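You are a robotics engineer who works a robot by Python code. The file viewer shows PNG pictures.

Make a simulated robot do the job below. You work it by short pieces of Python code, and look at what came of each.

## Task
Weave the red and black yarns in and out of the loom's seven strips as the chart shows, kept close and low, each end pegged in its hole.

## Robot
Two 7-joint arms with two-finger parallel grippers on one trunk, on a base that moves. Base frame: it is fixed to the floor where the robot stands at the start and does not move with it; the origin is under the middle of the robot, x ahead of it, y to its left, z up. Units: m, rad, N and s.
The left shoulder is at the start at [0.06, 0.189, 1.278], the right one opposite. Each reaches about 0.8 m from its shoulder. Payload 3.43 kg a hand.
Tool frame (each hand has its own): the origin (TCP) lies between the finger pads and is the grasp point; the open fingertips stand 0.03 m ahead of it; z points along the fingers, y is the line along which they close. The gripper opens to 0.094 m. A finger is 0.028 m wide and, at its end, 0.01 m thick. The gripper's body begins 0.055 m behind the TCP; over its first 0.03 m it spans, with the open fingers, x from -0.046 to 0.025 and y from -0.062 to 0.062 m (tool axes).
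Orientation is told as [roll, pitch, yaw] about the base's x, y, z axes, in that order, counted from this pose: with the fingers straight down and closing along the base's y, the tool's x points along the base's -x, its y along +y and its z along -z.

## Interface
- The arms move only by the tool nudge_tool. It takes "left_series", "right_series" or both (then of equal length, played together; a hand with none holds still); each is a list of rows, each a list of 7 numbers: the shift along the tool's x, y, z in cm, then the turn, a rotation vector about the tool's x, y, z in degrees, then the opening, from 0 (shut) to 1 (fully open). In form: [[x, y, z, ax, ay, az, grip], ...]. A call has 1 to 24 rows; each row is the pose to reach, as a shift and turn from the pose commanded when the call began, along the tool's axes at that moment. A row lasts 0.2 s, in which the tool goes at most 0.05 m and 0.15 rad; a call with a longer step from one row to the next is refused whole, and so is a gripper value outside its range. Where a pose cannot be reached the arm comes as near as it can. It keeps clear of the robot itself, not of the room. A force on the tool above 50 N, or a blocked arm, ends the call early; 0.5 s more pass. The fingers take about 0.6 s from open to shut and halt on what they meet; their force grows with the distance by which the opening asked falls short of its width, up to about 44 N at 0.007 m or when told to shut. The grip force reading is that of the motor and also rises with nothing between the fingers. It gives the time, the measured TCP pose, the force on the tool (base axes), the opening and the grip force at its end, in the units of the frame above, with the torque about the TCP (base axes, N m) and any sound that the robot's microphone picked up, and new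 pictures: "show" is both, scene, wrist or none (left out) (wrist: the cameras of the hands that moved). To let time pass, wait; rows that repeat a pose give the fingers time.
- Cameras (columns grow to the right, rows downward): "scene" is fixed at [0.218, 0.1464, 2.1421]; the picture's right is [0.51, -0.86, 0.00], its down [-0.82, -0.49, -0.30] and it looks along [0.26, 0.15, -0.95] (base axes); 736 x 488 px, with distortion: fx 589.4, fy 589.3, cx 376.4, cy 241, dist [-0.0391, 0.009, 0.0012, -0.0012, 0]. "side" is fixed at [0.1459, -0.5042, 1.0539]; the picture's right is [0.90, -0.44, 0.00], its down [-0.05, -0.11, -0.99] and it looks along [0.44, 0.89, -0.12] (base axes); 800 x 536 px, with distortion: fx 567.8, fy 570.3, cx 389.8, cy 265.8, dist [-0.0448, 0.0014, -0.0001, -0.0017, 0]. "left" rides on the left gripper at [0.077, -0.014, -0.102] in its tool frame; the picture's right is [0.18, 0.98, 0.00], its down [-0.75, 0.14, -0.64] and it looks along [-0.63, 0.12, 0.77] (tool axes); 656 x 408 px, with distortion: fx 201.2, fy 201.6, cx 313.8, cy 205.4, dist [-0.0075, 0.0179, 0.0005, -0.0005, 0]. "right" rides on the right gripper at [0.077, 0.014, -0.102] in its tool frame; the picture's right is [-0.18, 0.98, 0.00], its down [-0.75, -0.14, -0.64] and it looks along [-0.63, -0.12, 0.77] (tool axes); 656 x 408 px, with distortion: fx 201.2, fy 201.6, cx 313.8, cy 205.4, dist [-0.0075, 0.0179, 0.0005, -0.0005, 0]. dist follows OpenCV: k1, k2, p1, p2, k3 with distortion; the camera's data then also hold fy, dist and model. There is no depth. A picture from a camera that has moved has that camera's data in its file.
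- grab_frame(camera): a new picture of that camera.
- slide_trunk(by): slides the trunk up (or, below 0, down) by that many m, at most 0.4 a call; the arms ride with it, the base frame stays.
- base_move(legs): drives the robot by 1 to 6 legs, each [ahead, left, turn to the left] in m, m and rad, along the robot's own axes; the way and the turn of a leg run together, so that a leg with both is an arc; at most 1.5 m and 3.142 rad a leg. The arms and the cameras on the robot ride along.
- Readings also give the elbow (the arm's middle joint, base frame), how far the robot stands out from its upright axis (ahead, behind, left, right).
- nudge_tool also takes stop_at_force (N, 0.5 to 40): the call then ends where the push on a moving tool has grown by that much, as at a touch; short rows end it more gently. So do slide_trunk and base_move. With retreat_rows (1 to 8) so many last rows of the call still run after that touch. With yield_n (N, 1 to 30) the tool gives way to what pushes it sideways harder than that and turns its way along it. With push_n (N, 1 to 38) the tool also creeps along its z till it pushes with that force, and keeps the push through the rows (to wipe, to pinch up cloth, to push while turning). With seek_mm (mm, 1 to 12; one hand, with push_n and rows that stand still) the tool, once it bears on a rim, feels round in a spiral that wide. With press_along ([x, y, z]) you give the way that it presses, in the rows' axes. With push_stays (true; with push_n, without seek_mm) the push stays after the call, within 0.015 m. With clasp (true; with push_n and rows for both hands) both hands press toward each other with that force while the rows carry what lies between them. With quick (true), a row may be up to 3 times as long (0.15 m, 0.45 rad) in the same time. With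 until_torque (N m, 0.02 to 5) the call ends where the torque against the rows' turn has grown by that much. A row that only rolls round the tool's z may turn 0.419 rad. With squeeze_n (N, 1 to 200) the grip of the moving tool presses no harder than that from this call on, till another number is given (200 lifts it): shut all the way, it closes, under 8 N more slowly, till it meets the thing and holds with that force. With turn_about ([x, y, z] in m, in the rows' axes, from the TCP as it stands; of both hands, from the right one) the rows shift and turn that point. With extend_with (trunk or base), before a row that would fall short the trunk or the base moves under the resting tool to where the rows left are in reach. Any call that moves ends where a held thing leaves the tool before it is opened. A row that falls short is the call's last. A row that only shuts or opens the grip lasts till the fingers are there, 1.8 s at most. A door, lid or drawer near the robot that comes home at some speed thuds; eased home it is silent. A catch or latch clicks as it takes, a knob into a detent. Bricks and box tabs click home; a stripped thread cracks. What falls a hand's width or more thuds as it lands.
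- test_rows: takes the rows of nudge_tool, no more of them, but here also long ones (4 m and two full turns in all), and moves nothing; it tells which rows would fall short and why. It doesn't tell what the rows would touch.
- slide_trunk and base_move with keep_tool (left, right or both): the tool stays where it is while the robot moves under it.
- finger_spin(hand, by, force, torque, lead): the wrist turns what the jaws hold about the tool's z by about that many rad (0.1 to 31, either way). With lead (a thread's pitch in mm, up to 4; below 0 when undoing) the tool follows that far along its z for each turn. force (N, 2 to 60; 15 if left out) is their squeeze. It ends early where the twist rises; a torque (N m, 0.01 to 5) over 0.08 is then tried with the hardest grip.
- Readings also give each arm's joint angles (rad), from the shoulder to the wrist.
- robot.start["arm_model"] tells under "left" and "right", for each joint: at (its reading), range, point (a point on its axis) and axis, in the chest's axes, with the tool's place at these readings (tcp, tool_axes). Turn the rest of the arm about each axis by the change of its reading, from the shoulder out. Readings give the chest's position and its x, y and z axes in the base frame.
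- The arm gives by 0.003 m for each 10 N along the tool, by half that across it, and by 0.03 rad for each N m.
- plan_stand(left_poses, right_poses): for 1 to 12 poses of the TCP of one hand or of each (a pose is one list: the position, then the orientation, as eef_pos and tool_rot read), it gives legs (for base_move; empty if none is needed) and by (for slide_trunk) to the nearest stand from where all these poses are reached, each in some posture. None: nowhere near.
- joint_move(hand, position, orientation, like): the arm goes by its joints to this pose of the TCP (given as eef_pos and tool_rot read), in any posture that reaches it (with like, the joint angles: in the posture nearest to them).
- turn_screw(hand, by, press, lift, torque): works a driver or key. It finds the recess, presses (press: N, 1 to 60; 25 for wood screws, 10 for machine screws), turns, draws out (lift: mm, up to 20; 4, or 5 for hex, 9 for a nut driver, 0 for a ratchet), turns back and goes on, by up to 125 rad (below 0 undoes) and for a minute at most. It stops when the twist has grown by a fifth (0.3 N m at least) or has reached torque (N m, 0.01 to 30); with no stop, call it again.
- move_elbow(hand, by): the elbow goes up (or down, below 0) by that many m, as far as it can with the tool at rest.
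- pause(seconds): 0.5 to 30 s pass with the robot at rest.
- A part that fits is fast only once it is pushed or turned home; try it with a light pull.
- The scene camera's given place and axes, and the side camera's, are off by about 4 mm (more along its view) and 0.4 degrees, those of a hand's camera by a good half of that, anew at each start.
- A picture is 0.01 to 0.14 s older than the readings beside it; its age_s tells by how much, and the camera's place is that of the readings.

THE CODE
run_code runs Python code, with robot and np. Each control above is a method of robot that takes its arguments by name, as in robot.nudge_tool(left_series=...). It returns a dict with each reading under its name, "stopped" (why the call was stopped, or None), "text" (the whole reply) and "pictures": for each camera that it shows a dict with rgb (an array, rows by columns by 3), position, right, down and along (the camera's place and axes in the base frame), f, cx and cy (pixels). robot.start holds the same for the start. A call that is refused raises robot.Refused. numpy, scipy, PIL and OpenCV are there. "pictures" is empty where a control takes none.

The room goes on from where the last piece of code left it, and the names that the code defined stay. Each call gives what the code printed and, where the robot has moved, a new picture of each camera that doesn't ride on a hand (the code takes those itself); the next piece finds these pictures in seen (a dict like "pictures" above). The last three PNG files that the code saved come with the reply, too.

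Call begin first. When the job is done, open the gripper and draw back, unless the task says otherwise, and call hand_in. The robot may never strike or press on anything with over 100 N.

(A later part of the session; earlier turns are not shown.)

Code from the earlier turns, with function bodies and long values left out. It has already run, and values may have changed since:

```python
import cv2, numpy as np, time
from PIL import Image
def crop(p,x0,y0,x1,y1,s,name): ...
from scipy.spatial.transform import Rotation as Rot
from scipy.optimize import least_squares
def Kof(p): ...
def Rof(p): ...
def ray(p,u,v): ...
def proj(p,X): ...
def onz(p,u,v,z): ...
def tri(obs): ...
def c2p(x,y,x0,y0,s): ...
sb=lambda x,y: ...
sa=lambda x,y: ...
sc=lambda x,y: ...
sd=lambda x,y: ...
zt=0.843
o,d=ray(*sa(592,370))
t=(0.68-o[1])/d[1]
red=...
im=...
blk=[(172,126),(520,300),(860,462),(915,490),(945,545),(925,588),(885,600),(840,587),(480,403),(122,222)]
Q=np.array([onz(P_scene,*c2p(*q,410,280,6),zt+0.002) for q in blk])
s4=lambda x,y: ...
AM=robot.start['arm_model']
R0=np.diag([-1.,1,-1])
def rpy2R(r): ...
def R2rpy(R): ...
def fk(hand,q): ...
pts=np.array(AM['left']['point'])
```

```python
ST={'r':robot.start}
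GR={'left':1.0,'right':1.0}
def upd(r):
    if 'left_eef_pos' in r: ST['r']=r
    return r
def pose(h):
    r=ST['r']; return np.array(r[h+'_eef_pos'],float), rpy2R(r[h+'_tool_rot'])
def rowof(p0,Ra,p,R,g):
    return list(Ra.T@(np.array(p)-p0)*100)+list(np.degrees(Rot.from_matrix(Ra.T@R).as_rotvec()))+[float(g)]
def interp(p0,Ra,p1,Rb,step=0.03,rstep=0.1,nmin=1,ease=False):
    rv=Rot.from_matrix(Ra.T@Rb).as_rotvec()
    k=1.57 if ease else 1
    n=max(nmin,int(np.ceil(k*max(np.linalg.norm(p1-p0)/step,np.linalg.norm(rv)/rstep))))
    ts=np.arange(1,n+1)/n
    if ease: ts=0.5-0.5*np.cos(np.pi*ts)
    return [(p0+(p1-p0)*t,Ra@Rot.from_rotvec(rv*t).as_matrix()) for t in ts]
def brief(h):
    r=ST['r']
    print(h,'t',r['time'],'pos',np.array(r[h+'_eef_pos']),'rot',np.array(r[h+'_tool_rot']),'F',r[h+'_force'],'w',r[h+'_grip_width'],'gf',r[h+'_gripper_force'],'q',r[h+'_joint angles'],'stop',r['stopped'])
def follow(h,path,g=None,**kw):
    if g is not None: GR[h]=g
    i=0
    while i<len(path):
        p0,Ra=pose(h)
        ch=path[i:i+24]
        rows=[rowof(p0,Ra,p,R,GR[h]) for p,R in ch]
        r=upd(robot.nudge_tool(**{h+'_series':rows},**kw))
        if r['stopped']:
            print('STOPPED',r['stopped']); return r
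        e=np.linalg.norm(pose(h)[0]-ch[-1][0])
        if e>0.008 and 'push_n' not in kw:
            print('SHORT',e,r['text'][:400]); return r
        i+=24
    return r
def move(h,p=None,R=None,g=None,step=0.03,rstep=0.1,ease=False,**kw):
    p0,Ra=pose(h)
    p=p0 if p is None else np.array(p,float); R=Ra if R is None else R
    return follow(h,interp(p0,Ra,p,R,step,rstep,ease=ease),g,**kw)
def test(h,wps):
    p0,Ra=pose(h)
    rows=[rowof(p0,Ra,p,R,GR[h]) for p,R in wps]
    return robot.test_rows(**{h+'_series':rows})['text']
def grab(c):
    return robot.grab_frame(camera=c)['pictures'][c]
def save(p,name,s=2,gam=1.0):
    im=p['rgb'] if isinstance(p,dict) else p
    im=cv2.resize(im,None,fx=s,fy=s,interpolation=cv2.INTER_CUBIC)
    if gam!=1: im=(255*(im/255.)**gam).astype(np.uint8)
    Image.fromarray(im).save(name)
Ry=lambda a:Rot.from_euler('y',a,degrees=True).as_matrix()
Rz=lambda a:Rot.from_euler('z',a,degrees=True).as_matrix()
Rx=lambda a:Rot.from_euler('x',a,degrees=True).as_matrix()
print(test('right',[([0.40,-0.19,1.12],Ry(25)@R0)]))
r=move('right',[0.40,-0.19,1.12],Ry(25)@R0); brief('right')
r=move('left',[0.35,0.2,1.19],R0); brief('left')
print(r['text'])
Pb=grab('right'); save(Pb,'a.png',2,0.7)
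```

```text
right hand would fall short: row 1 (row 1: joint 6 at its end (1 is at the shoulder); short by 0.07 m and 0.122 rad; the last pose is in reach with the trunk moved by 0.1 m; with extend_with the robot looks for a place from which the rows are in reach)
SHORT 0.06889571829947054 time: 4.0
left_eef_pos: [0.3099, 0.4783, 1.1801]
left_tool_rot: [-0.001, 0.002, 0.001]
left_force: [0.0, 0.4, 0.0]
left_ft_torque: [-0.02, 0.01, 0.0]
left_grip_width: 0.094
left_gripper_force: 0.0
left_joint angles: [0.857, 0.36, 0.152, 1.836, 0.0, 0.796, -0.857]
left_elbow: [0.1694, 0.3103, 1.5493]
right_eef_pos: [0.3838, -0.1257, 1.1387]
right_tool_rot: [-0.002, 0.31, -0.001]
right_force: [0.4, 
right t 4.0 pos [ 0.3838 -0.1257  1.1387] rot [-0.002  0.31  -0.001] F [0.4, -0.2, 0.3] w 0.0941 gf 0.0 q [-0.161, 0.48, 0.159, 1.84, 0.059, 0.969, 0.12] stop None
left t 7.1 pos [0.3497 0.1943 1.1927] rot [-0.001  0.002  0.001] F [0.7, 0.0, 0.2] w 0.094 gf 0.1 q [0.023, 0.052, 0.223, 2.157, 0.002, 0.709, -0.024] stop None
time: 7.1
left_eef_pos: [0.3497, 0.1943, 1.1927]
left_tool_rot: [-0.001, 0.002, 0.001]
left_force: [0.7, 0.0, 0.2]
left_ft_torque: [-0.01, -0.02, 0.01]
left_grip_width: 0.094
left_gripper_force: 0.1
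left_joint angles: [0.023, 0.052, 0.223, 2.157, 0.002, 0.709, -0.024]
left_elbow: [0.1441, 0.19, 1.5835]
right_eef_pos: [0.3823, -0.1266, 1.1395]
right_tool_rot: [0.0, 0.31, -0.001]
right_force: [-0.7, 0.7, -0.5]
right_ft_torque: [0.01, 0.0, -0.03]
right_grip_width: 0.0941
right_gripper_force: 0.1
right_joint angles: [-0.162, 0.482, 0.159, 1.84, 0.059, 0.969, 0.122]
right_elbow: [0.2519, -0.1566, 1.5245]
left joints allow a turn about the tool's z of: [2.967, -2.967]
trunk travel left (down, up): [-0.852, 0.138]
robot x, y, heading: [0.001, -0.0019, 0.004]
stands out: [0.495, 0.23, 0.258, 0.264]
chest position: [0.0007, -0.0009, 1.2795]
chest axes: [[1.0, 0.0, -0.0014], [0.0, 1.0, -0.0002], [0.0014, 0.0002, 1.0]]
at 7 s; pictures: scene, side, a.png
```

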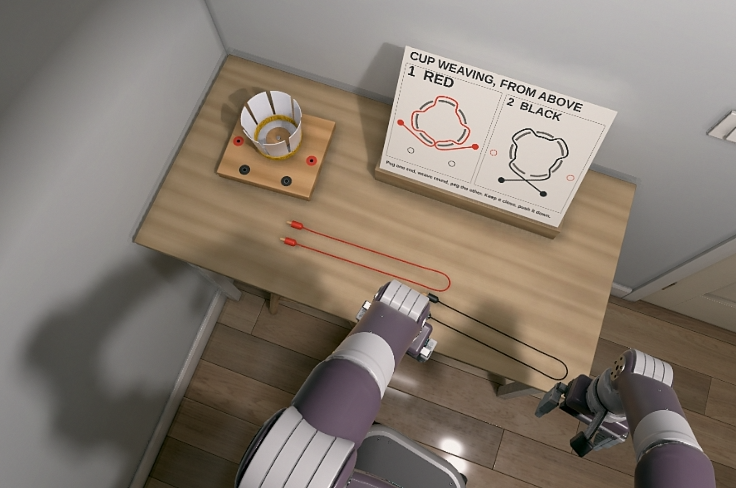

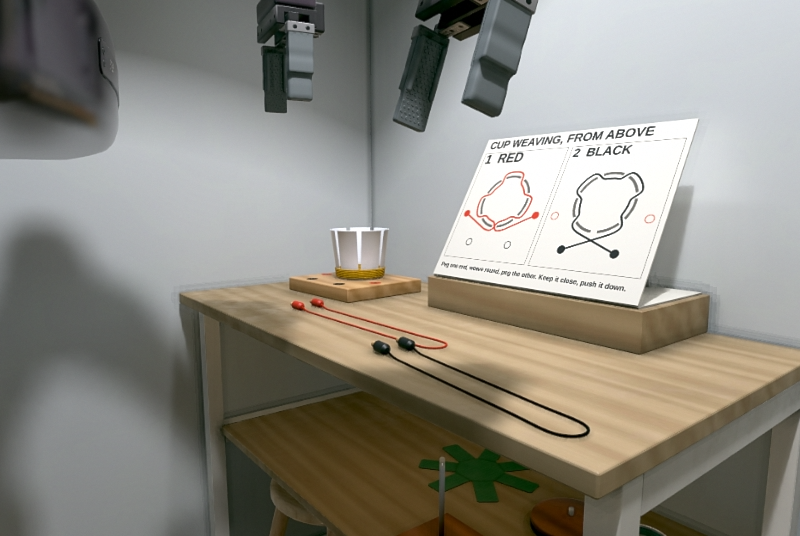

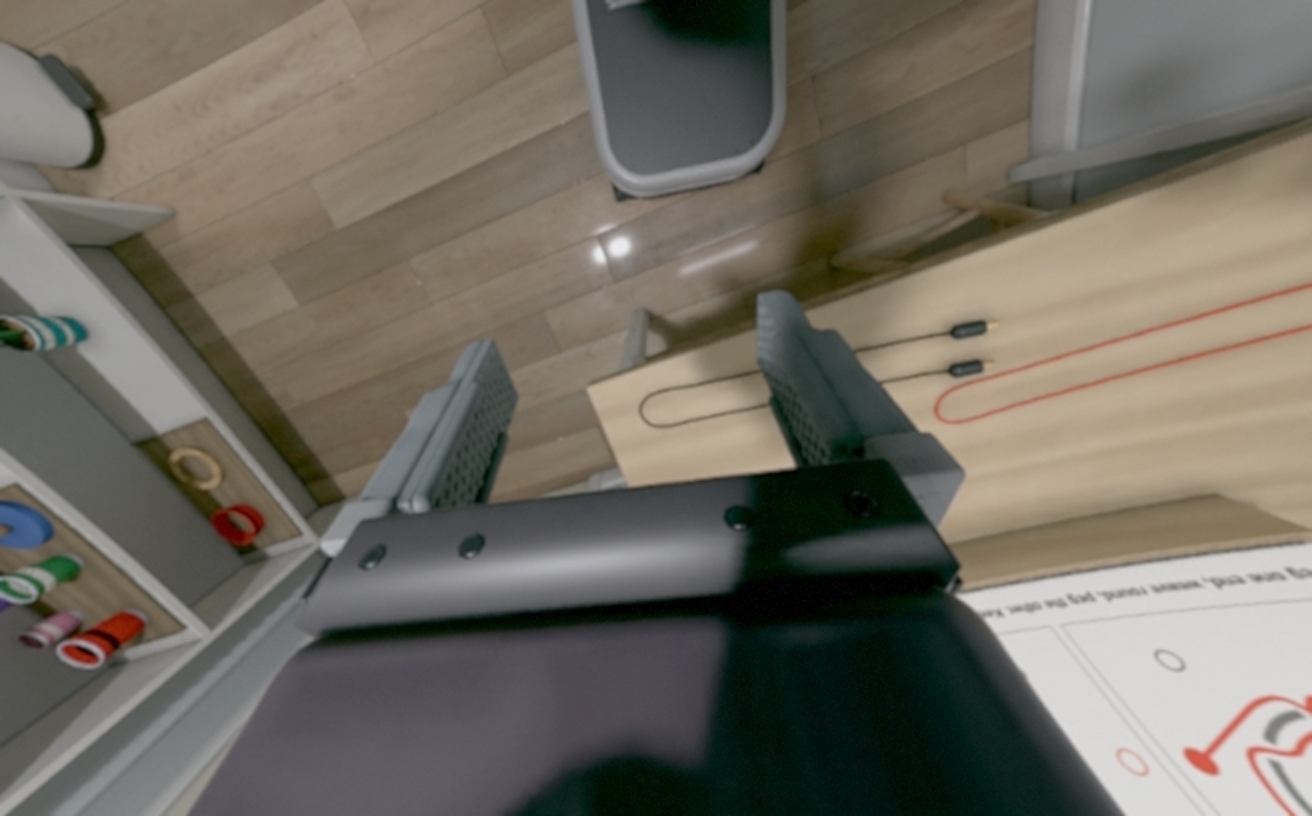

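```python
def ok(h,path):
    sub=path if len(path)<=24 else [path[i] for i in np.unique(np.linspace(0,len(path)-1,24).round().astype(int))]
    t=test(h,sub)
    if 'short' in t: print('TEST:',t); return False
    return True
def go(h,p=None,R=None,g=None,step=0.03,rstep=0.1,ease=False,**kw):
    p0,Ra=pose(h)
    p=p0 if p is None else np.array(p,float); R=Ra if R is None else R
    path=interp(p0,Ra,p,R,step,rstep,ease=ease)
    if not ok(h,path): raise RuntimeError('not reachable')
    return follow(h,path,g,**kw)
Xc,_=tri([(P_scene,434.5,144.5),(P_side,494,228)]); print(Xc)
print(test('right',[([0.36,-0.18,1.19],R0)]))
go('right',[0.36,-0.18,1.19],R0); brief('right')
Rl=Rz(10.5)@Ry(-55)@R0
p=Xc+np.array([0,0,0.0])-Rl[:,2]*0.12-Rl[:,0]*0.04
print(p)
go('left',p,Rl); brief('left')
Pch=grab('left'); save(Pch['rgb'][::-1,::-1][150:].copy(),'a.png',2.5)
```

```text
[0.7737 0.3326 0.9972]
every row is in reach
right t 9.0 pos [ 0.3612 -0.1772  1.1894] rot [ 0.003  0.    -0.004] F [-0.2, 0.1, -0.4] w 0.0941 gf 0.1 q [-0.035, 0.115, 0.18, 2.138, 0.002, 0.709, 0.035] stop None
[0.6996 0.3189 1.0988]
left t 12.2 pos [0.6983 0.3226 1.0989] rot [ 0.003 -0.963  0.175] F [-0.2, -0.2, 0.3] w 0.094 gf 0.0 q [0.215, 0.613, 1.206, 0.323, 0.653, 0.049, -0.675] stop None
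at 12 s; pictures: scene, side, a.png
```

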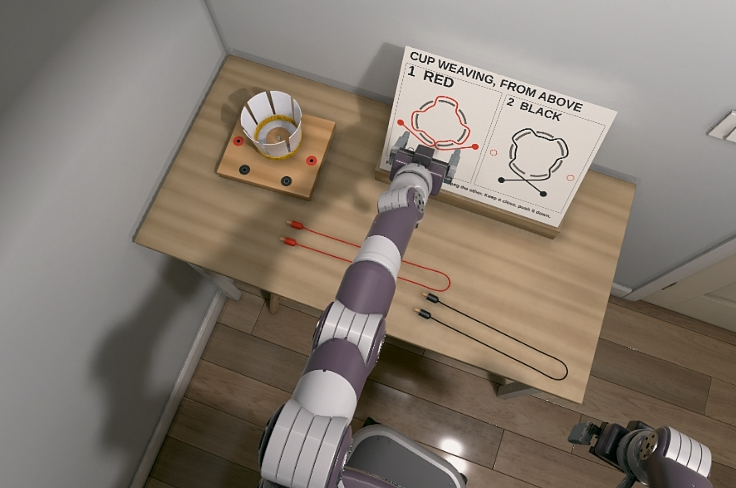

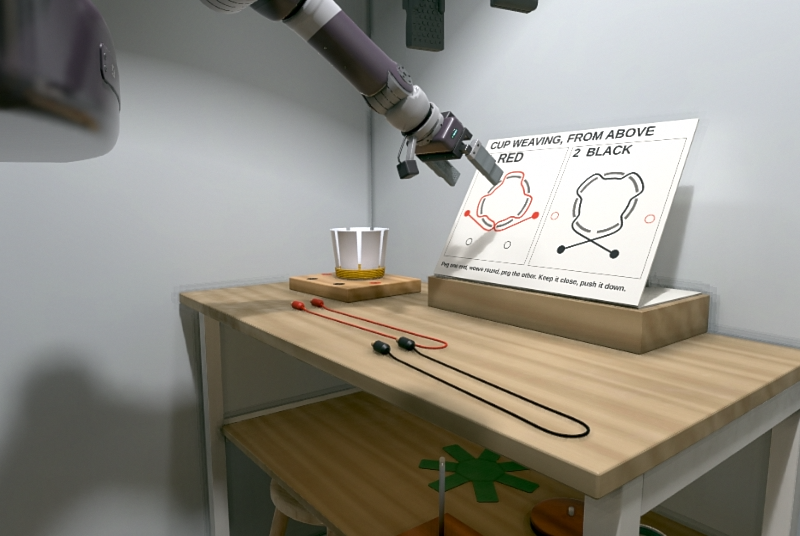

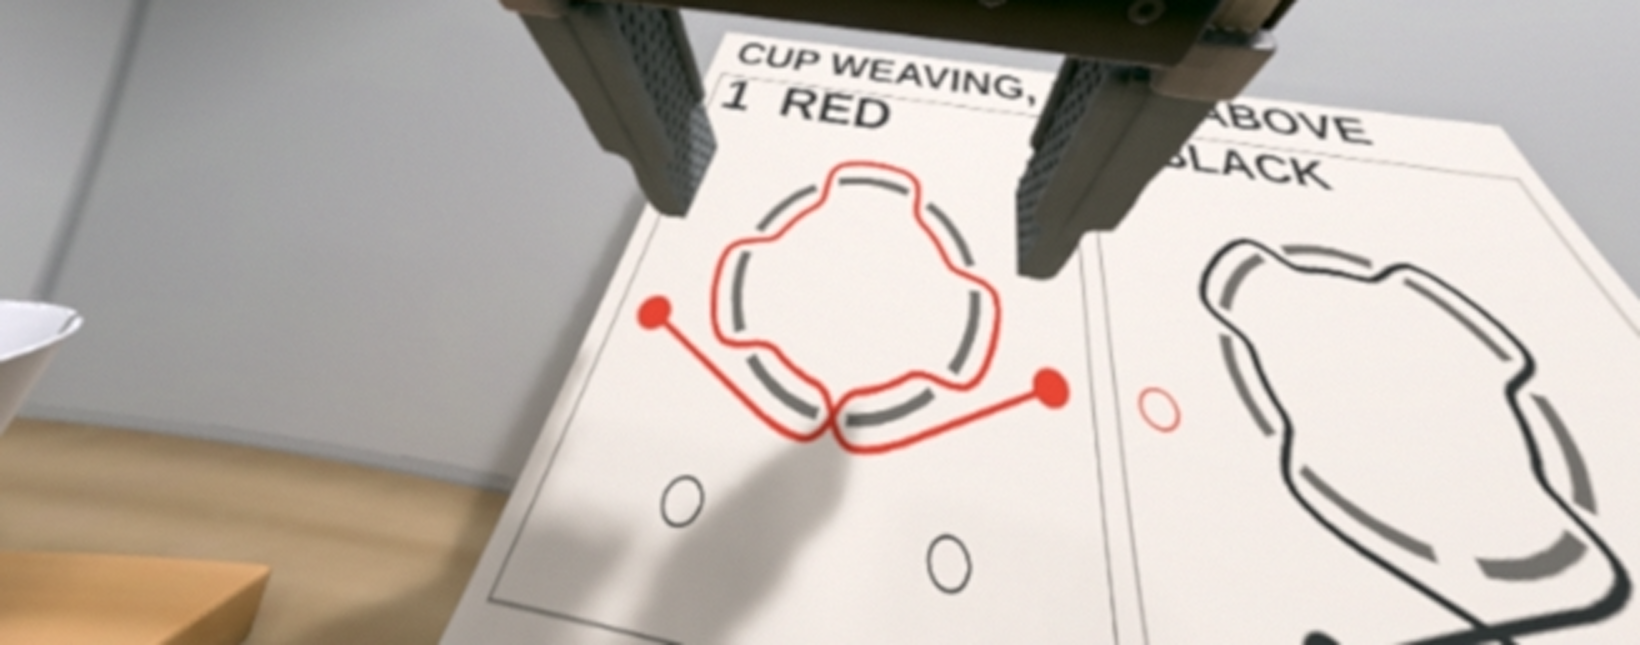

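```python
im=Pch['rgb'][::-1,::-1][150:].copy()
crop(im,290,130,390,195,12,'a.png')
go('left',[0.36,0.19,1.19],R0); brief('left'); print(ST['r']['stands out'],ST['r']['trunk travel left (down, up)'])
```

```text
left t 15.4 pos [0.3617 0.1874 1.1875] rot [ 0.001 -0.004  0.01 ] F [0.7, 0.2, 0.6] w 0.094 gf 0.0 q [-0.002, 0.22, 0.014, 2.244, -0.003, 0.658, 0.012] stop None
[0.407, 0.23, 0.255, 0.256] [-0.852, 0.138]
at 15 s; pictures: scene, side, a.png
```

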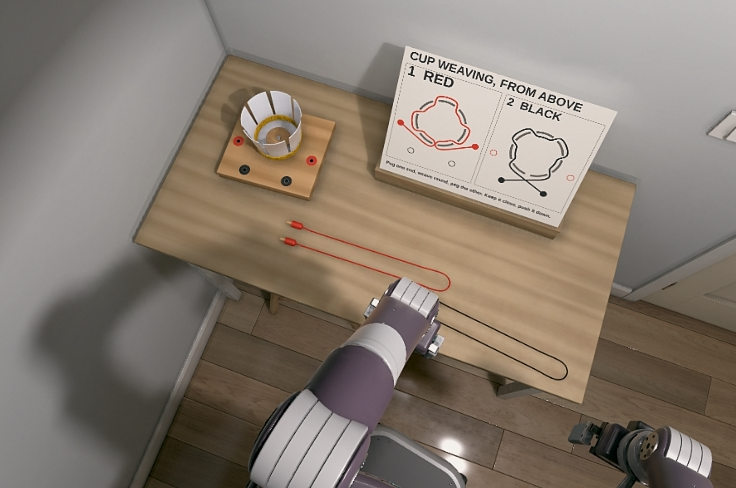

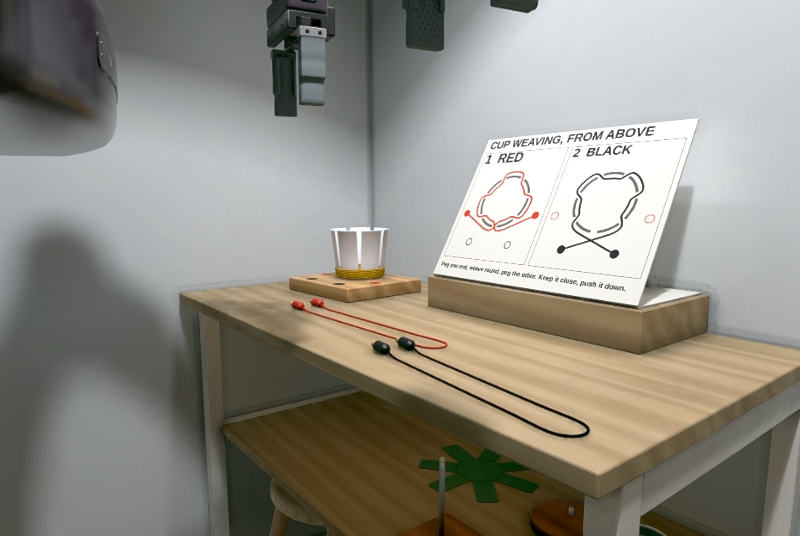

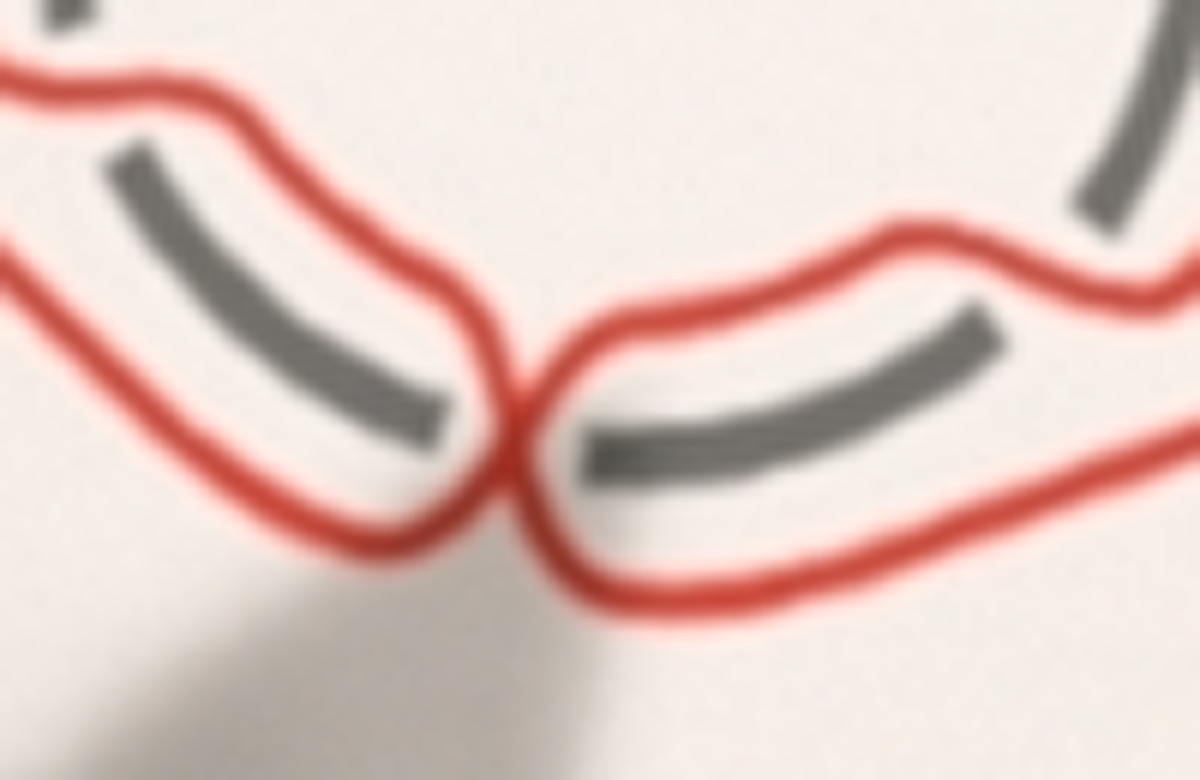

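```python
r=upd(robot.base_move(legs=[[0,0,0.179],[0.05,0.35,0],[0.15,0,0]],stop_at_force=15)) if False else upd(robot.base_move(legs=[[0,0,0.179],[0.05,0.35,0],[0.15,0,0]]))
print(r['text'])
```

```text
time: 20.0
left_eef_pos: [0.4529, 0.624, 1.187]
left_tool_rot: [-0.001, -0.002, 0.193]
left_force: [-0.2, 0.9, 0.4]
left_ft_torque: [0.01, 0.01, 0.0]
left_grip_width: 0.094
left_gripper_force: 0.1
left_joint angles: [-0.002, 0.218, 0.014, 2.246, -0.002, 0.661, 0.01]
left_elbow: [0.2589, 0.5877, 1.5852]
right_eef_pos: [0.5199, 0.2617, 1.1908]
right_tool_rot: [0.001, 0.001, 0.179]
right_force: [0.5, -0.7, -0.4]
right_ft_torque: [0.0, -0.01, -0.01]
right_grip_width: 0.0941
right_gripper_force: 0.0
right_joint angles: [-0.033, 0.079, 0.262, 2.096, 0.002, 0.705, 0.033]
right_elbow: [0.3188, 0.22, 1.579]
trunk travel left (down, up): [-0.856, 0.134]
robot x, y, heading: [0.1304, 0.3718, 0.18]
stands out: [0.407, 0.264, 0.262, 0.257]
chest position: [0.134, 0.3722, 1.2837]
chest axes: [[0.9833, 0.1821, -0.0013], [-0.1821, 0.9833, 0.0], [0.0013, 0.0003, 1.0]]
at 20 s; pictures: scene, side
```

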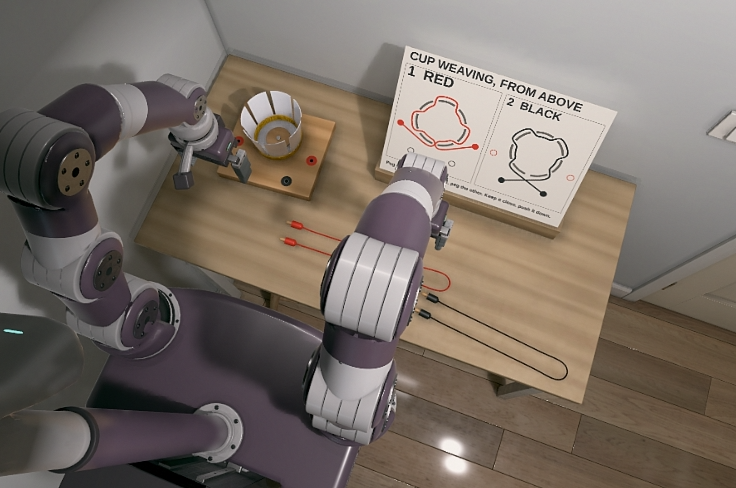

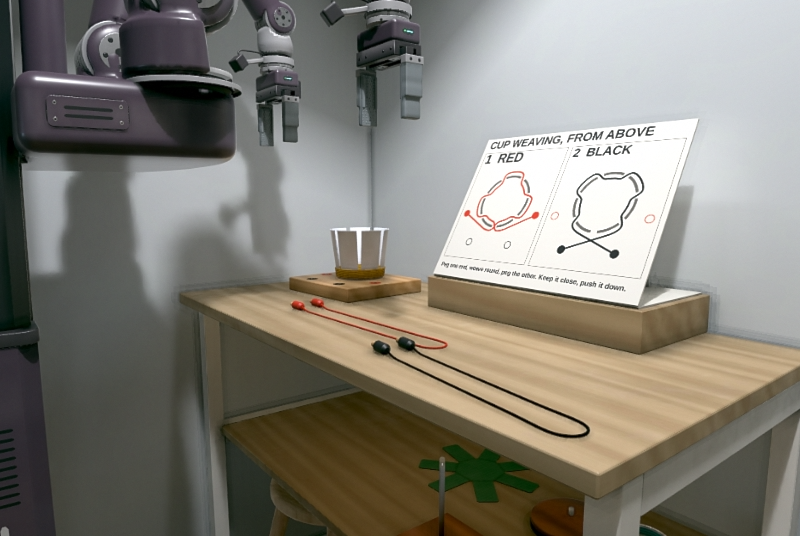

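```python
C=np.array([0.659,0.681,0.]); TH=14.3
def W(u,v,z): return C+Rz(TH)@np.array([u,v,z])
def L(p): return Rz(-TH)@(np.array(p)-C)
def ori(az=0,tilt=0,roll=0): # tool points toward azimuth az (loom frame), tilt from straight down; roll 0: camera underneath/behind
    return Rz(TH+az)@Ry(-tilt)@R0@Rz(roll)
VL=[]
for p,R in [(W(-0.10,0,1.06),ori()),(W(-0.02,0,1.05),ori(0,5)),(W(-0.08,-0.08,1.04),ori(25,10)),(W(-0.08,0.07,1.04),ori(-20,10)),(W(-0.15,0,1.0),ori(0,35))]:
    go('left',p,R); robot.pause(seconds=0.5); upd(robot.pause(seconds=0.5)); brief('left')
    P=grab('left'); P['tool']=pose('left'); VL.append(P)
def mont(Ps,name,s=2,box=(130,0,530,260),cols=2,flip=False):
    ims=[cv2.resize(P['rgb'][box[1]:box[3],box[0]:box[2]],None,fx=s,fy=s,interpolation=cv2.INTER_CUBIC) for P in Ps]
    if flip: ims=[i[::-1,::-1] for i in ims]
    while len(ims)%cols: ims.append(ims[0]*0)
    Image.fromarray(np.vstack([np.hstack(ims[i:i+cols]) for i in range(0,len(ims),cols)])).save(name)
mont(VL[:4],'a.png'); save(VL[4],'b.png',2)
```

```text
left t 22.6 pos [0.561  0.6548 1.0607] rot [0.001 0.    0.243] F [0.7, -0.1, -0.1] w 0.094 gf 0.1 q [0.023, 0.738, 0.079, 1.801, -0.005, 0.522, 0.042] stop None
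left t 24.6 pos [0.6415 0.6778 1.0493] rot [ 0.006 -0.084  0.252] F [0.1, 0.2, 0.5] w 0.094 gf 0.0 q [0.033, 0.935, 0.016, 1.499, -0.014, 0.604, 0.047] stop None
left t 27.1 pos [0.5988 0.5807 1.0417] rot [-0.006 -0.174  0.69 ] F [0.8, 0.4, 0.3] w 0.094 gf 0.1 q [-0.208, 0.763, 0.152, 1.744, -0.312, 0.36, 1.0] stop None
left t 30.1 pos [0.5658 0.731  1.0397] rot [ 0.    -0.176 -0.098] F [-0.2, 0.6, 0.0] w 0.094 gf 0.0 q [0.234, 0.749, 0.164, 1.77, 0.279, 0.318, -0.775] stop None
TEST: left hand would fall short: row 5, 6 (row 5: joint 3 at its end (1 is at the shoulder); short by 0.015 m and 0.07 rad; another posture of the arm reaches the last pose; with extend_with the robot looks for a place from which the rows are in reach)
Traceback (most recent call last):
  File "code11", line 9, in <module>
    go('left',p,R); robot.pause(seconds=0.5); upd(robot.pause(seconds=0.5)); brief('left')
    ~~^^^^^^^^^^^^
  File "code8", line 11, in go
    if not ok(h,path): raise RuntimeError('not reachable')
                       ^^^^^^^^^^^^^^^^^^^^^^^^^^^^^^^^^^^
RuntimeError: not reachable
at 30 s; pictures: scene, side
```

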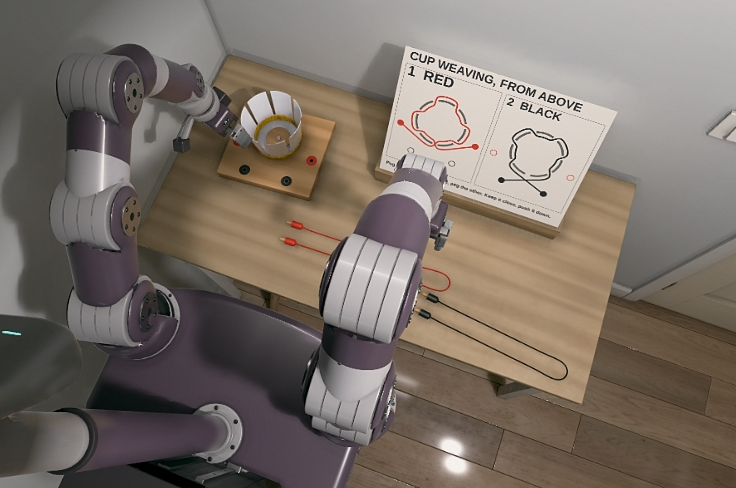

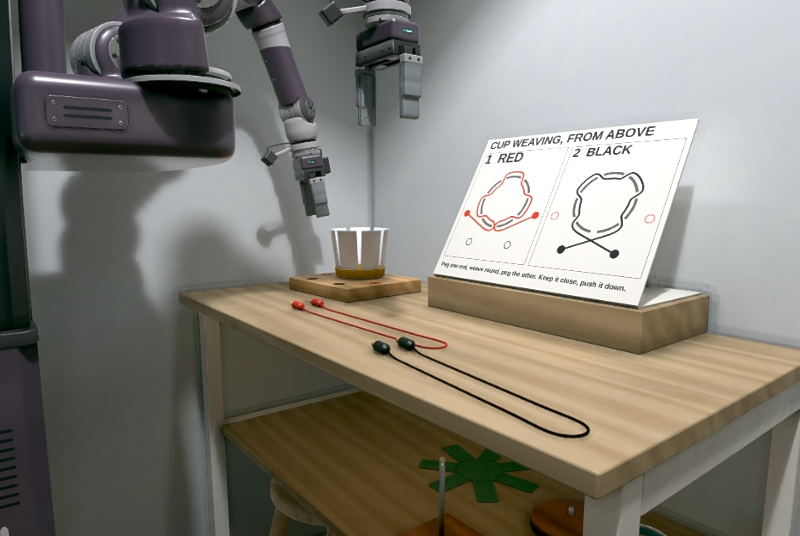

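```python
def mont(Ps,name,s=2,box=(130,0,530,260),cols=2,flip=False):
    ims=[cv2.resize(P['rgb'][box[1]:box[3],box[0]:box[2]],None,fx=s,fy=s,interpolation=cv2.INTER_CUBIC) for P in Ps]
    if flip: ims=[i[::-1,::-1] for i in ims]
    while len(ims)%cols: ims.append(ims[0]*0)
    Image.fromarray(np.vstack([np.hstack(ims[i:i+cols]) for i in range(0,len(ims),cols)])).save(name)
mont(VL[:4],'a.png')
for P in VL:
    p,R=P['tool']; print(R.T@(P['position']-p), R.T@P['along'])
```

```text
[ 0.0766 -0.0163 -0.1024] [-0.6303  0.1196  0.7671]
[ 0.0769 -0.0146 -0.1034] [-0.6336  0.1162  0.765 ]
[ 0.0759 -0.0149 -0.102 ] [-0.6312  0.1181  0.7666]
[ 0.0772 -0.0149 -0.1026] [-0.6308  0.1176  0.7671]
at 30 s; pictures: a.png
```

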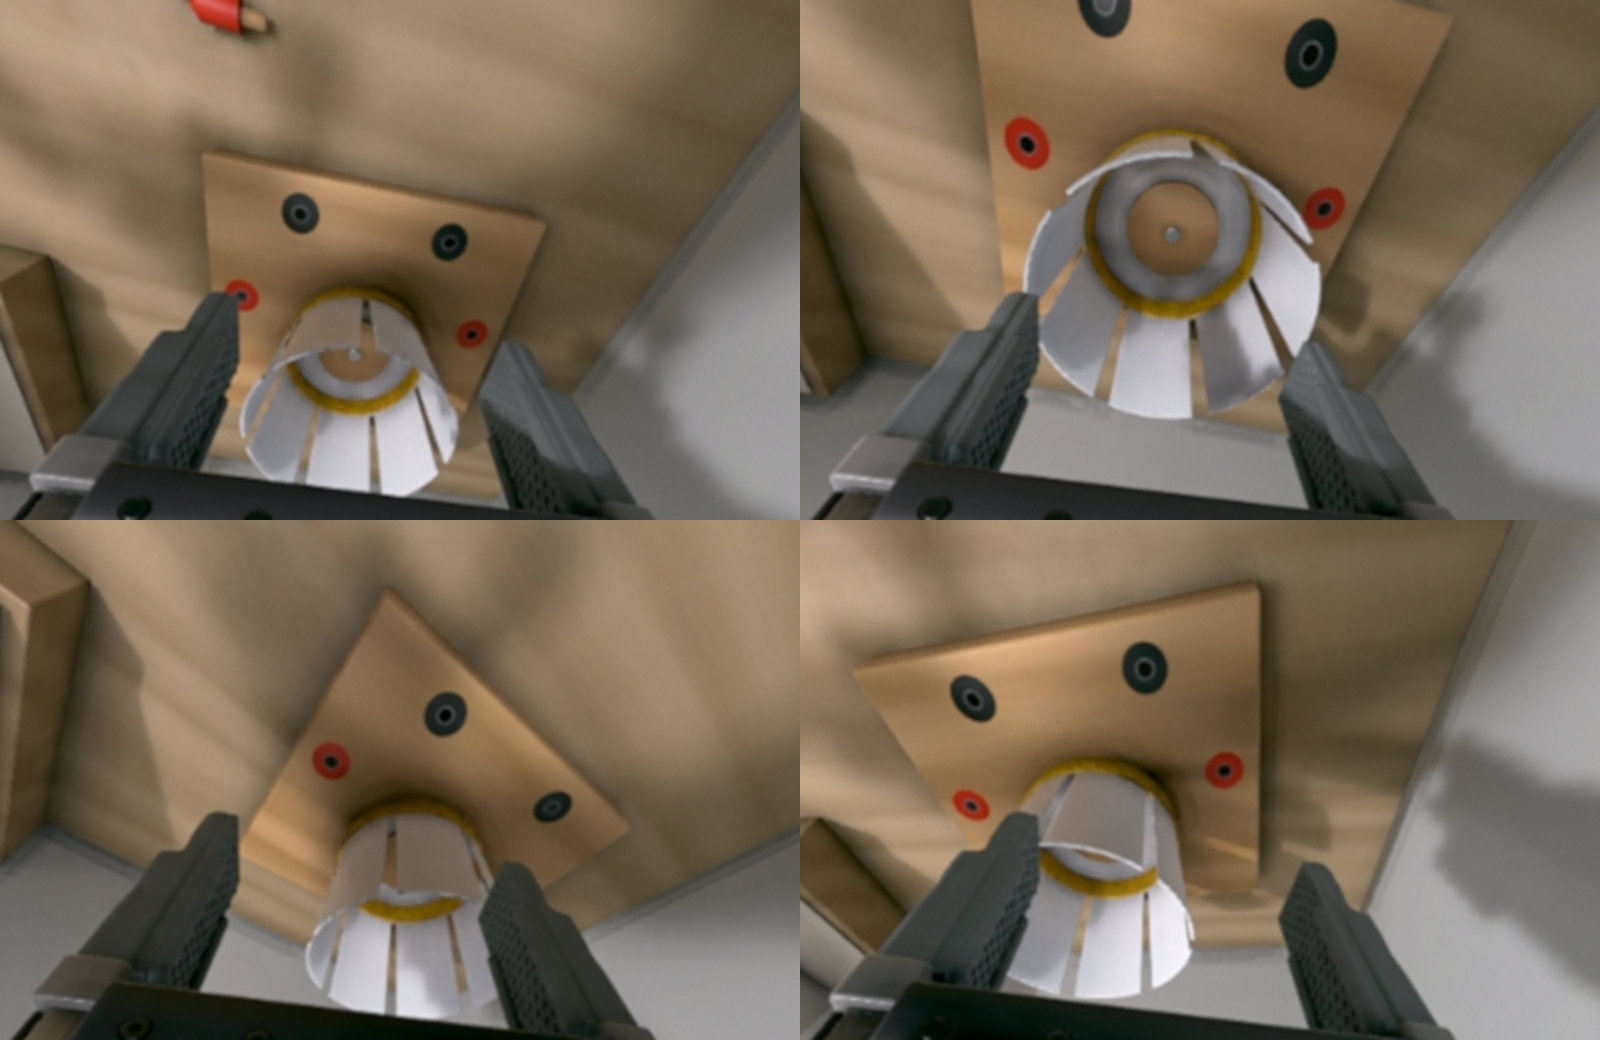

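```python
for p,R in [(W(-0.06,0,1.04),ori(0,5)),(W(-0.01,0.0,1.08),ori(-70,0)),(W(-0.01,0.0,1.08),ori(70,0))]:
    go('left',p,R); upd(robot.pause(seconds=0.6)); brief('left')
    P=grab('left'); P['tool']=pose('left'); VL.append(P)
H0={'rL':np.array([0.6057,0.7619,0.8711]),'rR':np.array([0.6507,0.5831,0.872]),'bL':np.array([0.5516,0.7068,0.8708]),'bR':np.array([0.5768,0.6062,0.8714])}
def planeview(P,X,half=0.025,res=0.00025,zz=None):
    n=int(2*half/res); g=(np.arange(n)-(n-1)/2)*res
    gx,gy=np.meshgrid(g,g)
    pts=np.stack([X[0]+gx.ravel(),X[1]+gy.ravel(),np.full(n*n,X[2])],1)
    uv=proj(P,pts).astype(np.float32)
    return cv2.remap(P['rgb'],uv[:,0].reshape(n,n),uv[:,1].reshape(n,n),cv2.INTER_CUBIC),gx,gy
rows=[]
for P in VL:
    rows.append(np.hstack([planeview(P,X)[0] for X in H0.values()]))
Image.fromarray(np.vstack(rows)).save('a.png')
mont(VL[4:],'b.png')
```

```text
left t 32.1 pos [0.6003 0.6664 1.0384] rot [ 0.    -0.087  0.244] F [0.2, -0.2, -0.1] w 0.094 gf 0.1 q [0.033, 0.829, 0.099, 1.67, -0.005, 0.452, 0.035] stop None
left t 35.6 pos [0.6505 0.6797 1.0807] rot [-0.001  0.002 -0.965] F [-0.2, -0.2, -0.1] w 0.094 gf 0.1 q [0.038, 0.955, -0.014, 1.356, -0.002, 0.845, -1.183] stop None
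left t 42.1 pos [0.6521 0.679  1.0795] rot [0.    0.003 1.469] F [0.1, 0.7, -0.6] w 0.094 gf 0.1 q [0.037, 0.939, 0.03, 1.321, 0.003, 0.85, 1.244] stop None
at 42 s; pictures: scene, side, a.png, b.png
```

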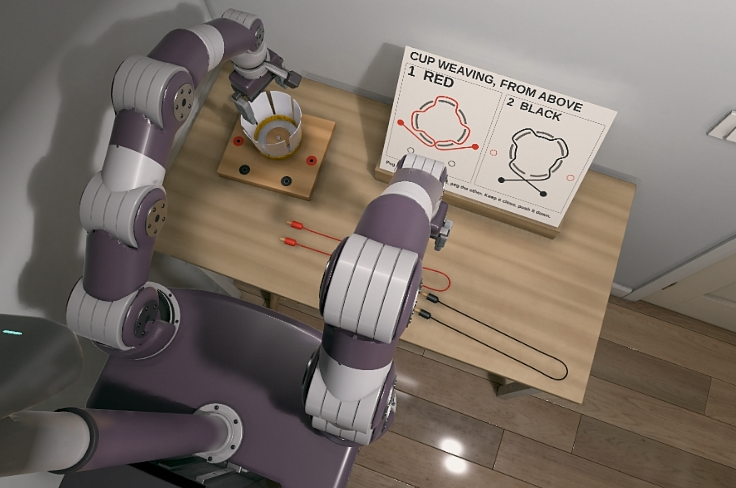

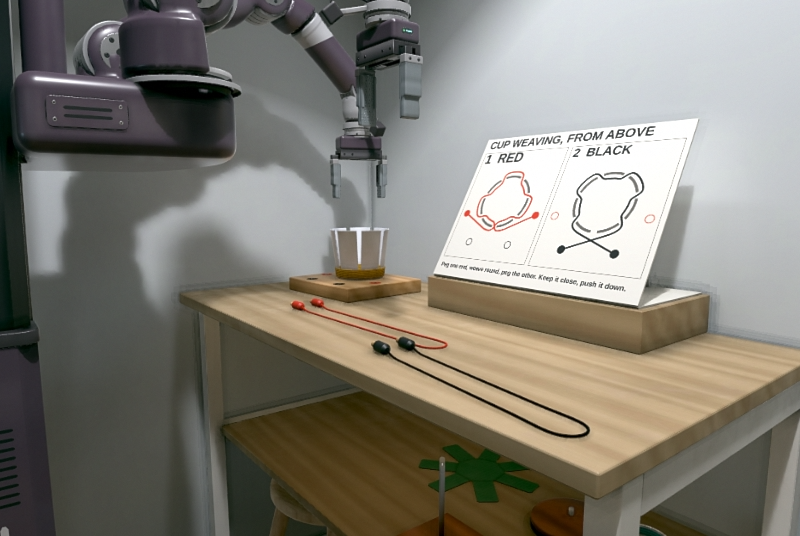

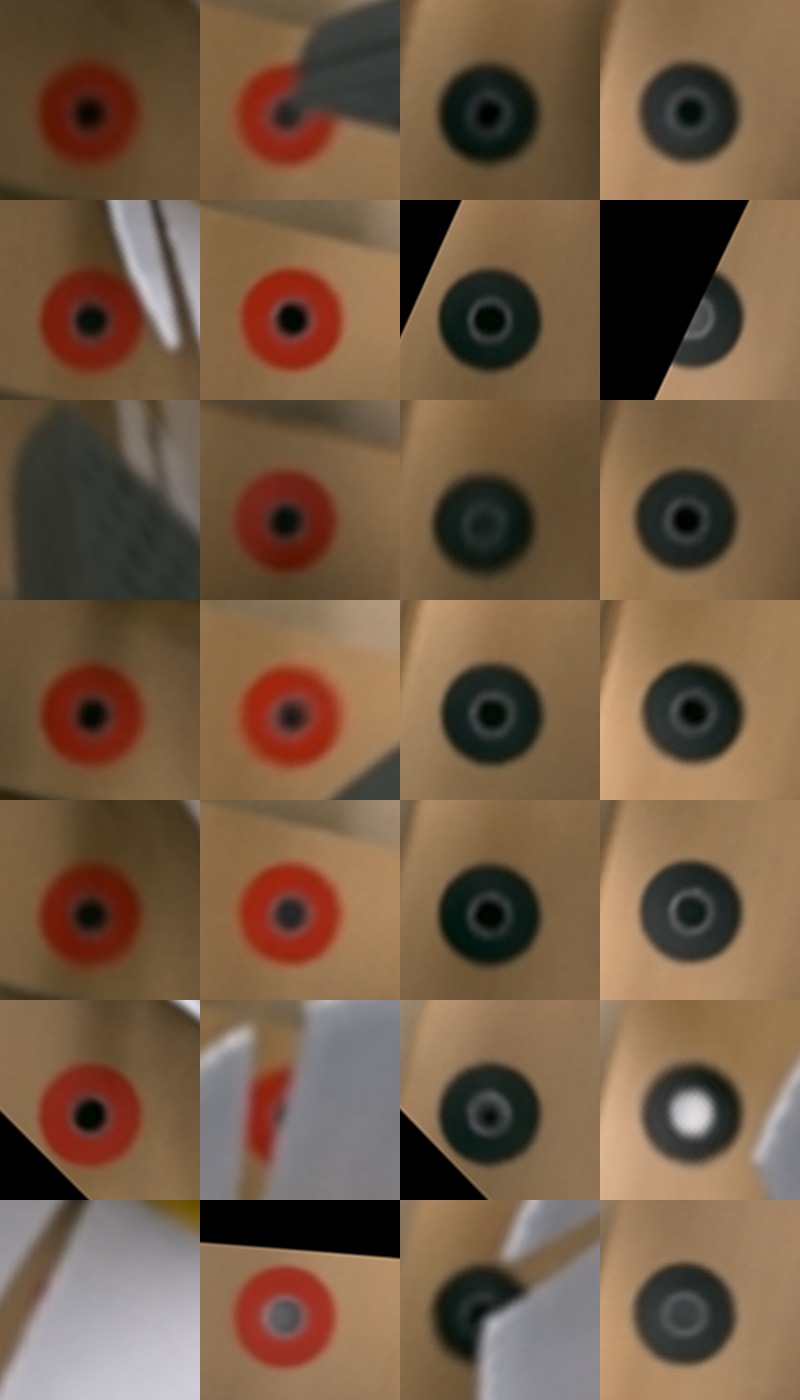

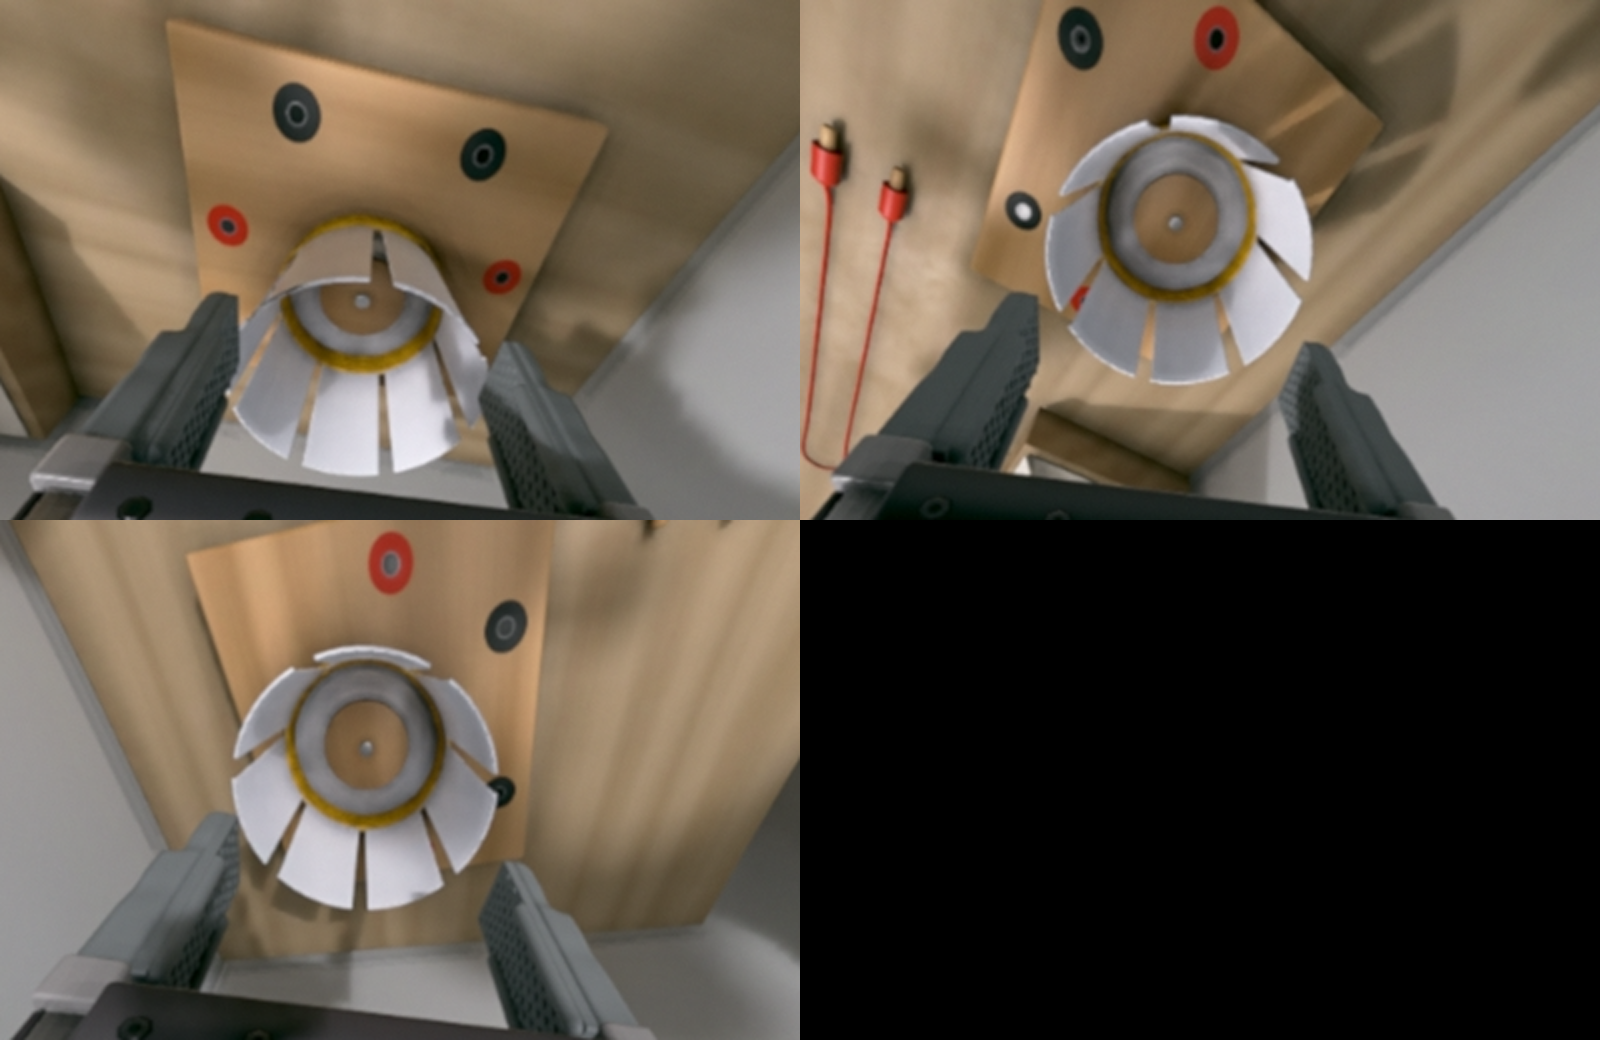

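```python
cen={ # tile pixel of disc centre, by eye; refined below
0:{'rL':(89,113),'bL':(88,113),'bR':(90,111)},
1:{'rL':(91,120),'rR':(92,119),'bL':(90,119)},
2:{'rR':(86,121),'bL':(84,123),'bR':(86,120)},
3:{'rL':(92,115),'rR':(92,116),'bL':(92,114),'bR':(93,113)},
4:{'rL':(91,115),'rR':(90,114),'bL':(89,115),'bR':(91,112)},
5:{'rL':(90,115),'bL':(89,115),'bR':(92,113)},
6:{'rR':(85,117),'bR':(84,114)}}
from scipy.ndimage import map_coordinates
def refine(P,X,c):
    im,gx,gy=planeview(P,X); im=cv2.GaussianBlur(im.astype(np.float32),(0,0),1.5)
    c=np.array(c,float); rs=np.arange(40,64,0.25); E=[]
    for a in np.linspace(0,2*np.pi,72,endpoint=False):
        xs=c[0]+rs*np.cos(a); ys=c[1]+rs*np.sin(a)
        g=map_coordinates(im[:,:,1],[ys,xs],order=1); d=np.gradient(g); k=np.argmax(d)
        E.append((xs[k],ys[k]))
    E=np.array(E); f=least_squares(lambda q:np.hypot(E[:,0]-q[0],E[:,1]-q[1])-q[2],[*c,51],loss='cauchy',f_scale=0.7)
    Xw=X+np.array([(f.x[0]-99.5)*0.00025,(f.x[1]-99.5)*0.00025,0]); return proj(P,Xw)[0],f.x[2]*0.25
OBS=[]
for i,d in cen.items():
    for k,c in d.items():
        uv,r=refine(VL[i],H0[k],c); OBS.append((i,k,uv))
def adj(P,c):
    Q=dict(P); R=Rof(P); R2=Rot.from_rotvec(c[3:]).as_matrix()@R
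    Q['position']=np.array(P['position'])+R.T@c[:3]; Q['right'],Q['down'],Q['along']=R2; return Q
keys=list(H0)
def res(x,sp=0.0004,sr=0.0015):
    c=x[:6]; X=x[6:18].reshape(4,3); e=x[18:].reshape(-1,6); out=[]
    for i,k,uv in OBS: out+=list((proj(adj(VL[i],c+e[i]),X[keys.index(k)])[0]-uv)/0.15)
    out+=list(c[:3]/0.0025)+list(c[3:]/0.004)+list(e[:,:3].ravel()/sp)+list(e[:,3:].ravel()/sr)+list((X[:,2]-X[:,2].mean())/0.0001)
    return np.array(out)
x0=np.r_[np.zeros(6),np.array(list(H0.values())).ravel(),np.zeros(6*len(VL))]
f=least_squares(res,x0,x_scale=0.001); print(f.cost,f.x[:6]); print(f.x[6:18].reshape(4,3)); print(f.x[18:].reshape(-1,6))
cov=np.linalg.inv(f.jac.T@f.jac); print(np.sqrt(np.diag(cov))[:18])
CAL={'left':f.x[:6].copy()}; H={k:f.x[6+3*i:9+3*i].copy() for i,k in enumerate(keys)}
VE=f.x[18:].reshape(-1,6)
for k in H: print(k,L(H[k]))
```

```text
6.239081398875742 [-0.0002 -0.0004 -0.0006  0.0012  0.0008  0.0016]
[[0.6024 0.7648 0.8731]
 [0.6477 0.5869 0.8731]
 [0.5485 0.7098 0.8731]
 [0.574  0.6093 0.8731]]
[[ 0.0002  0.0003 -0.0001  0.0011 -0.0012 -0.0003]
 [-0.0001 -0.0004 -0.0002 -0.0015  0.0002  0.0004]
 [-0.0004 -0.      0.0002  0.0002  0.0016  0.0007]
 [ 0.     -0.     -0.0001 -0.0002  0.0001 -0.0001]
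 [ 0.0003  0.      0.0002  0.0004 -0.0015 -0.0002]
 [-0.0002  0.0001  0.0001  0.0006  0.0008  0.0001]
 [ 0.      0.     -0.0001 -0.0003  0.0002 -0.0004]]
[0.0008 0.0015 0.0018 0.0025 0.0026 0.0026 0.0005 0.0006 0.002  0.0005 0.0006 0.002  0.0006 0.0005 0.002  0.0005 0.0005 0.002 ]
rL [-0.0342  0.0952  0.8731]
rR [-0.0342 -0.0884  0.8731]
bL [-0.1     0.0552  0.8731]
bR [-0.1001 -0.0485  0.8731]
at 42 s; pictures: none, as the robot has not moved
```

```python
def cam(h):
    P=grab(h)
    if h in CAL: P=adj(P,CAL[h])
    if h in ('left','right'): P['tool']=pose(h)
    return P
VA=[adj(P,CAL['left']+VE[i]) for i,P in enumerate(VL)]
v6=[(315,658),(430,666),(449,680),(456,872),(443,884),(369,908),(352,908),(279,878),(265,864),(233,780),(236,758),(294,668)]
v5=[(1173,117),(1279,162),(1293,179),(1308,281),(1301,300),(1243,363),(1228,373),(1151,381),(1134,377),(1070,328),(1061,313),(1052,218),(1060,195),(1151,121)]
v4=[(370,280),(394,284),(393,471),(378,474),(303,466),(291,458),(458,441)]
obs=[(6,c2p(x,y-520,130,0,2)) for x,y in v6]+[(5,c2p(x-800,y,130,0,2)) for x,y in v5]+[(4,c2p(x,y,130,0,2)) for x,y in v4]
def corners(x):
    a=np.radians(x[4]+np.arange(7)*360/7); a=np.r_[a-np.radians(x[5]),a+np.radians(x[5])]
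    return np.stack([x[0]+x[3]*np.cos(a),x[1]+x[3]*np.sin(a),np.full(14,x[2])],1)
def res2(x):
    out=[]
    for i,uv in obs:
        d=proj(VA[i],corners(x))-np.array(uv); out+=list(d[np.argmin((d**2).sum(1))])
    return np.array(out)
f2=least_squares(res2,[0.658,0.684,0.978,0.067,194.3,4.5],x_scale=[1e-3]*4+[1,1]); print(f2.x,np.abs(f2.fun).max(),f2.fun.std())
print(tri([(VA[6],*c2p(367,747-520,130,0,2)),(VA[5],*c2p(1175-800,223,130,0,2)),(VA[4],*c2p(362,301,130,0,2))]))
def circ(cx,cy,r,z,n=60):
    a=np.linspace(0,2*np.pi,n); return np.stack([cx+r*np.cos(a),cy+r*np.sin(a),np.full(n,z)],1)
def draw(P,polys,box=(130,0,530,260),s=4,flip=False,gam=1.0):
    im=cv2.resize(P['rgb'][box[1]:box[3],box[0]:box[2]],None,fx=s,fy=s,interpolation=cv2.INTER_CUBIC)
    if gam!=1: im=(255*(im/255.)**gam).astype(np.uint8)
    im=np.ascontiguousarray(im)
    for X,col in polys:
        uv=(proj(P,X)-np.array(box[:2])+0.5)*s-0.5
        for q in uv:
            if np.all(np.abs(q)<1e4): cv2.circle(im,(int(round(q[0])),int(round(q[1]))),1,col,-1)
    return im[::-1,::-1].copy() if flip else im
x=f2.x
pol=[(corners(x),(255,0,0)),(circ(x[0],x[1],x[3],x[2]),(0,0,255)),(circ(x[0],x[1],0.052,0.893),(0,255,0))]
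Image.fromarray(np.hstack([draw(VA[4],pol,(230,70,400,250),5),draw(VA[2],pol,(250,80,420,260),5)])).save('a.png')
```

```text
[  0.6541   0.6832   0.9828   0.066  194.3238   4.4035] 1.7648115759887446 0.5864764032903788
(array([0.6536, 0.6826, 0.8838]), [0.0009, 0.0002, 0.0007])
at 42 s; pictures: a.png
```

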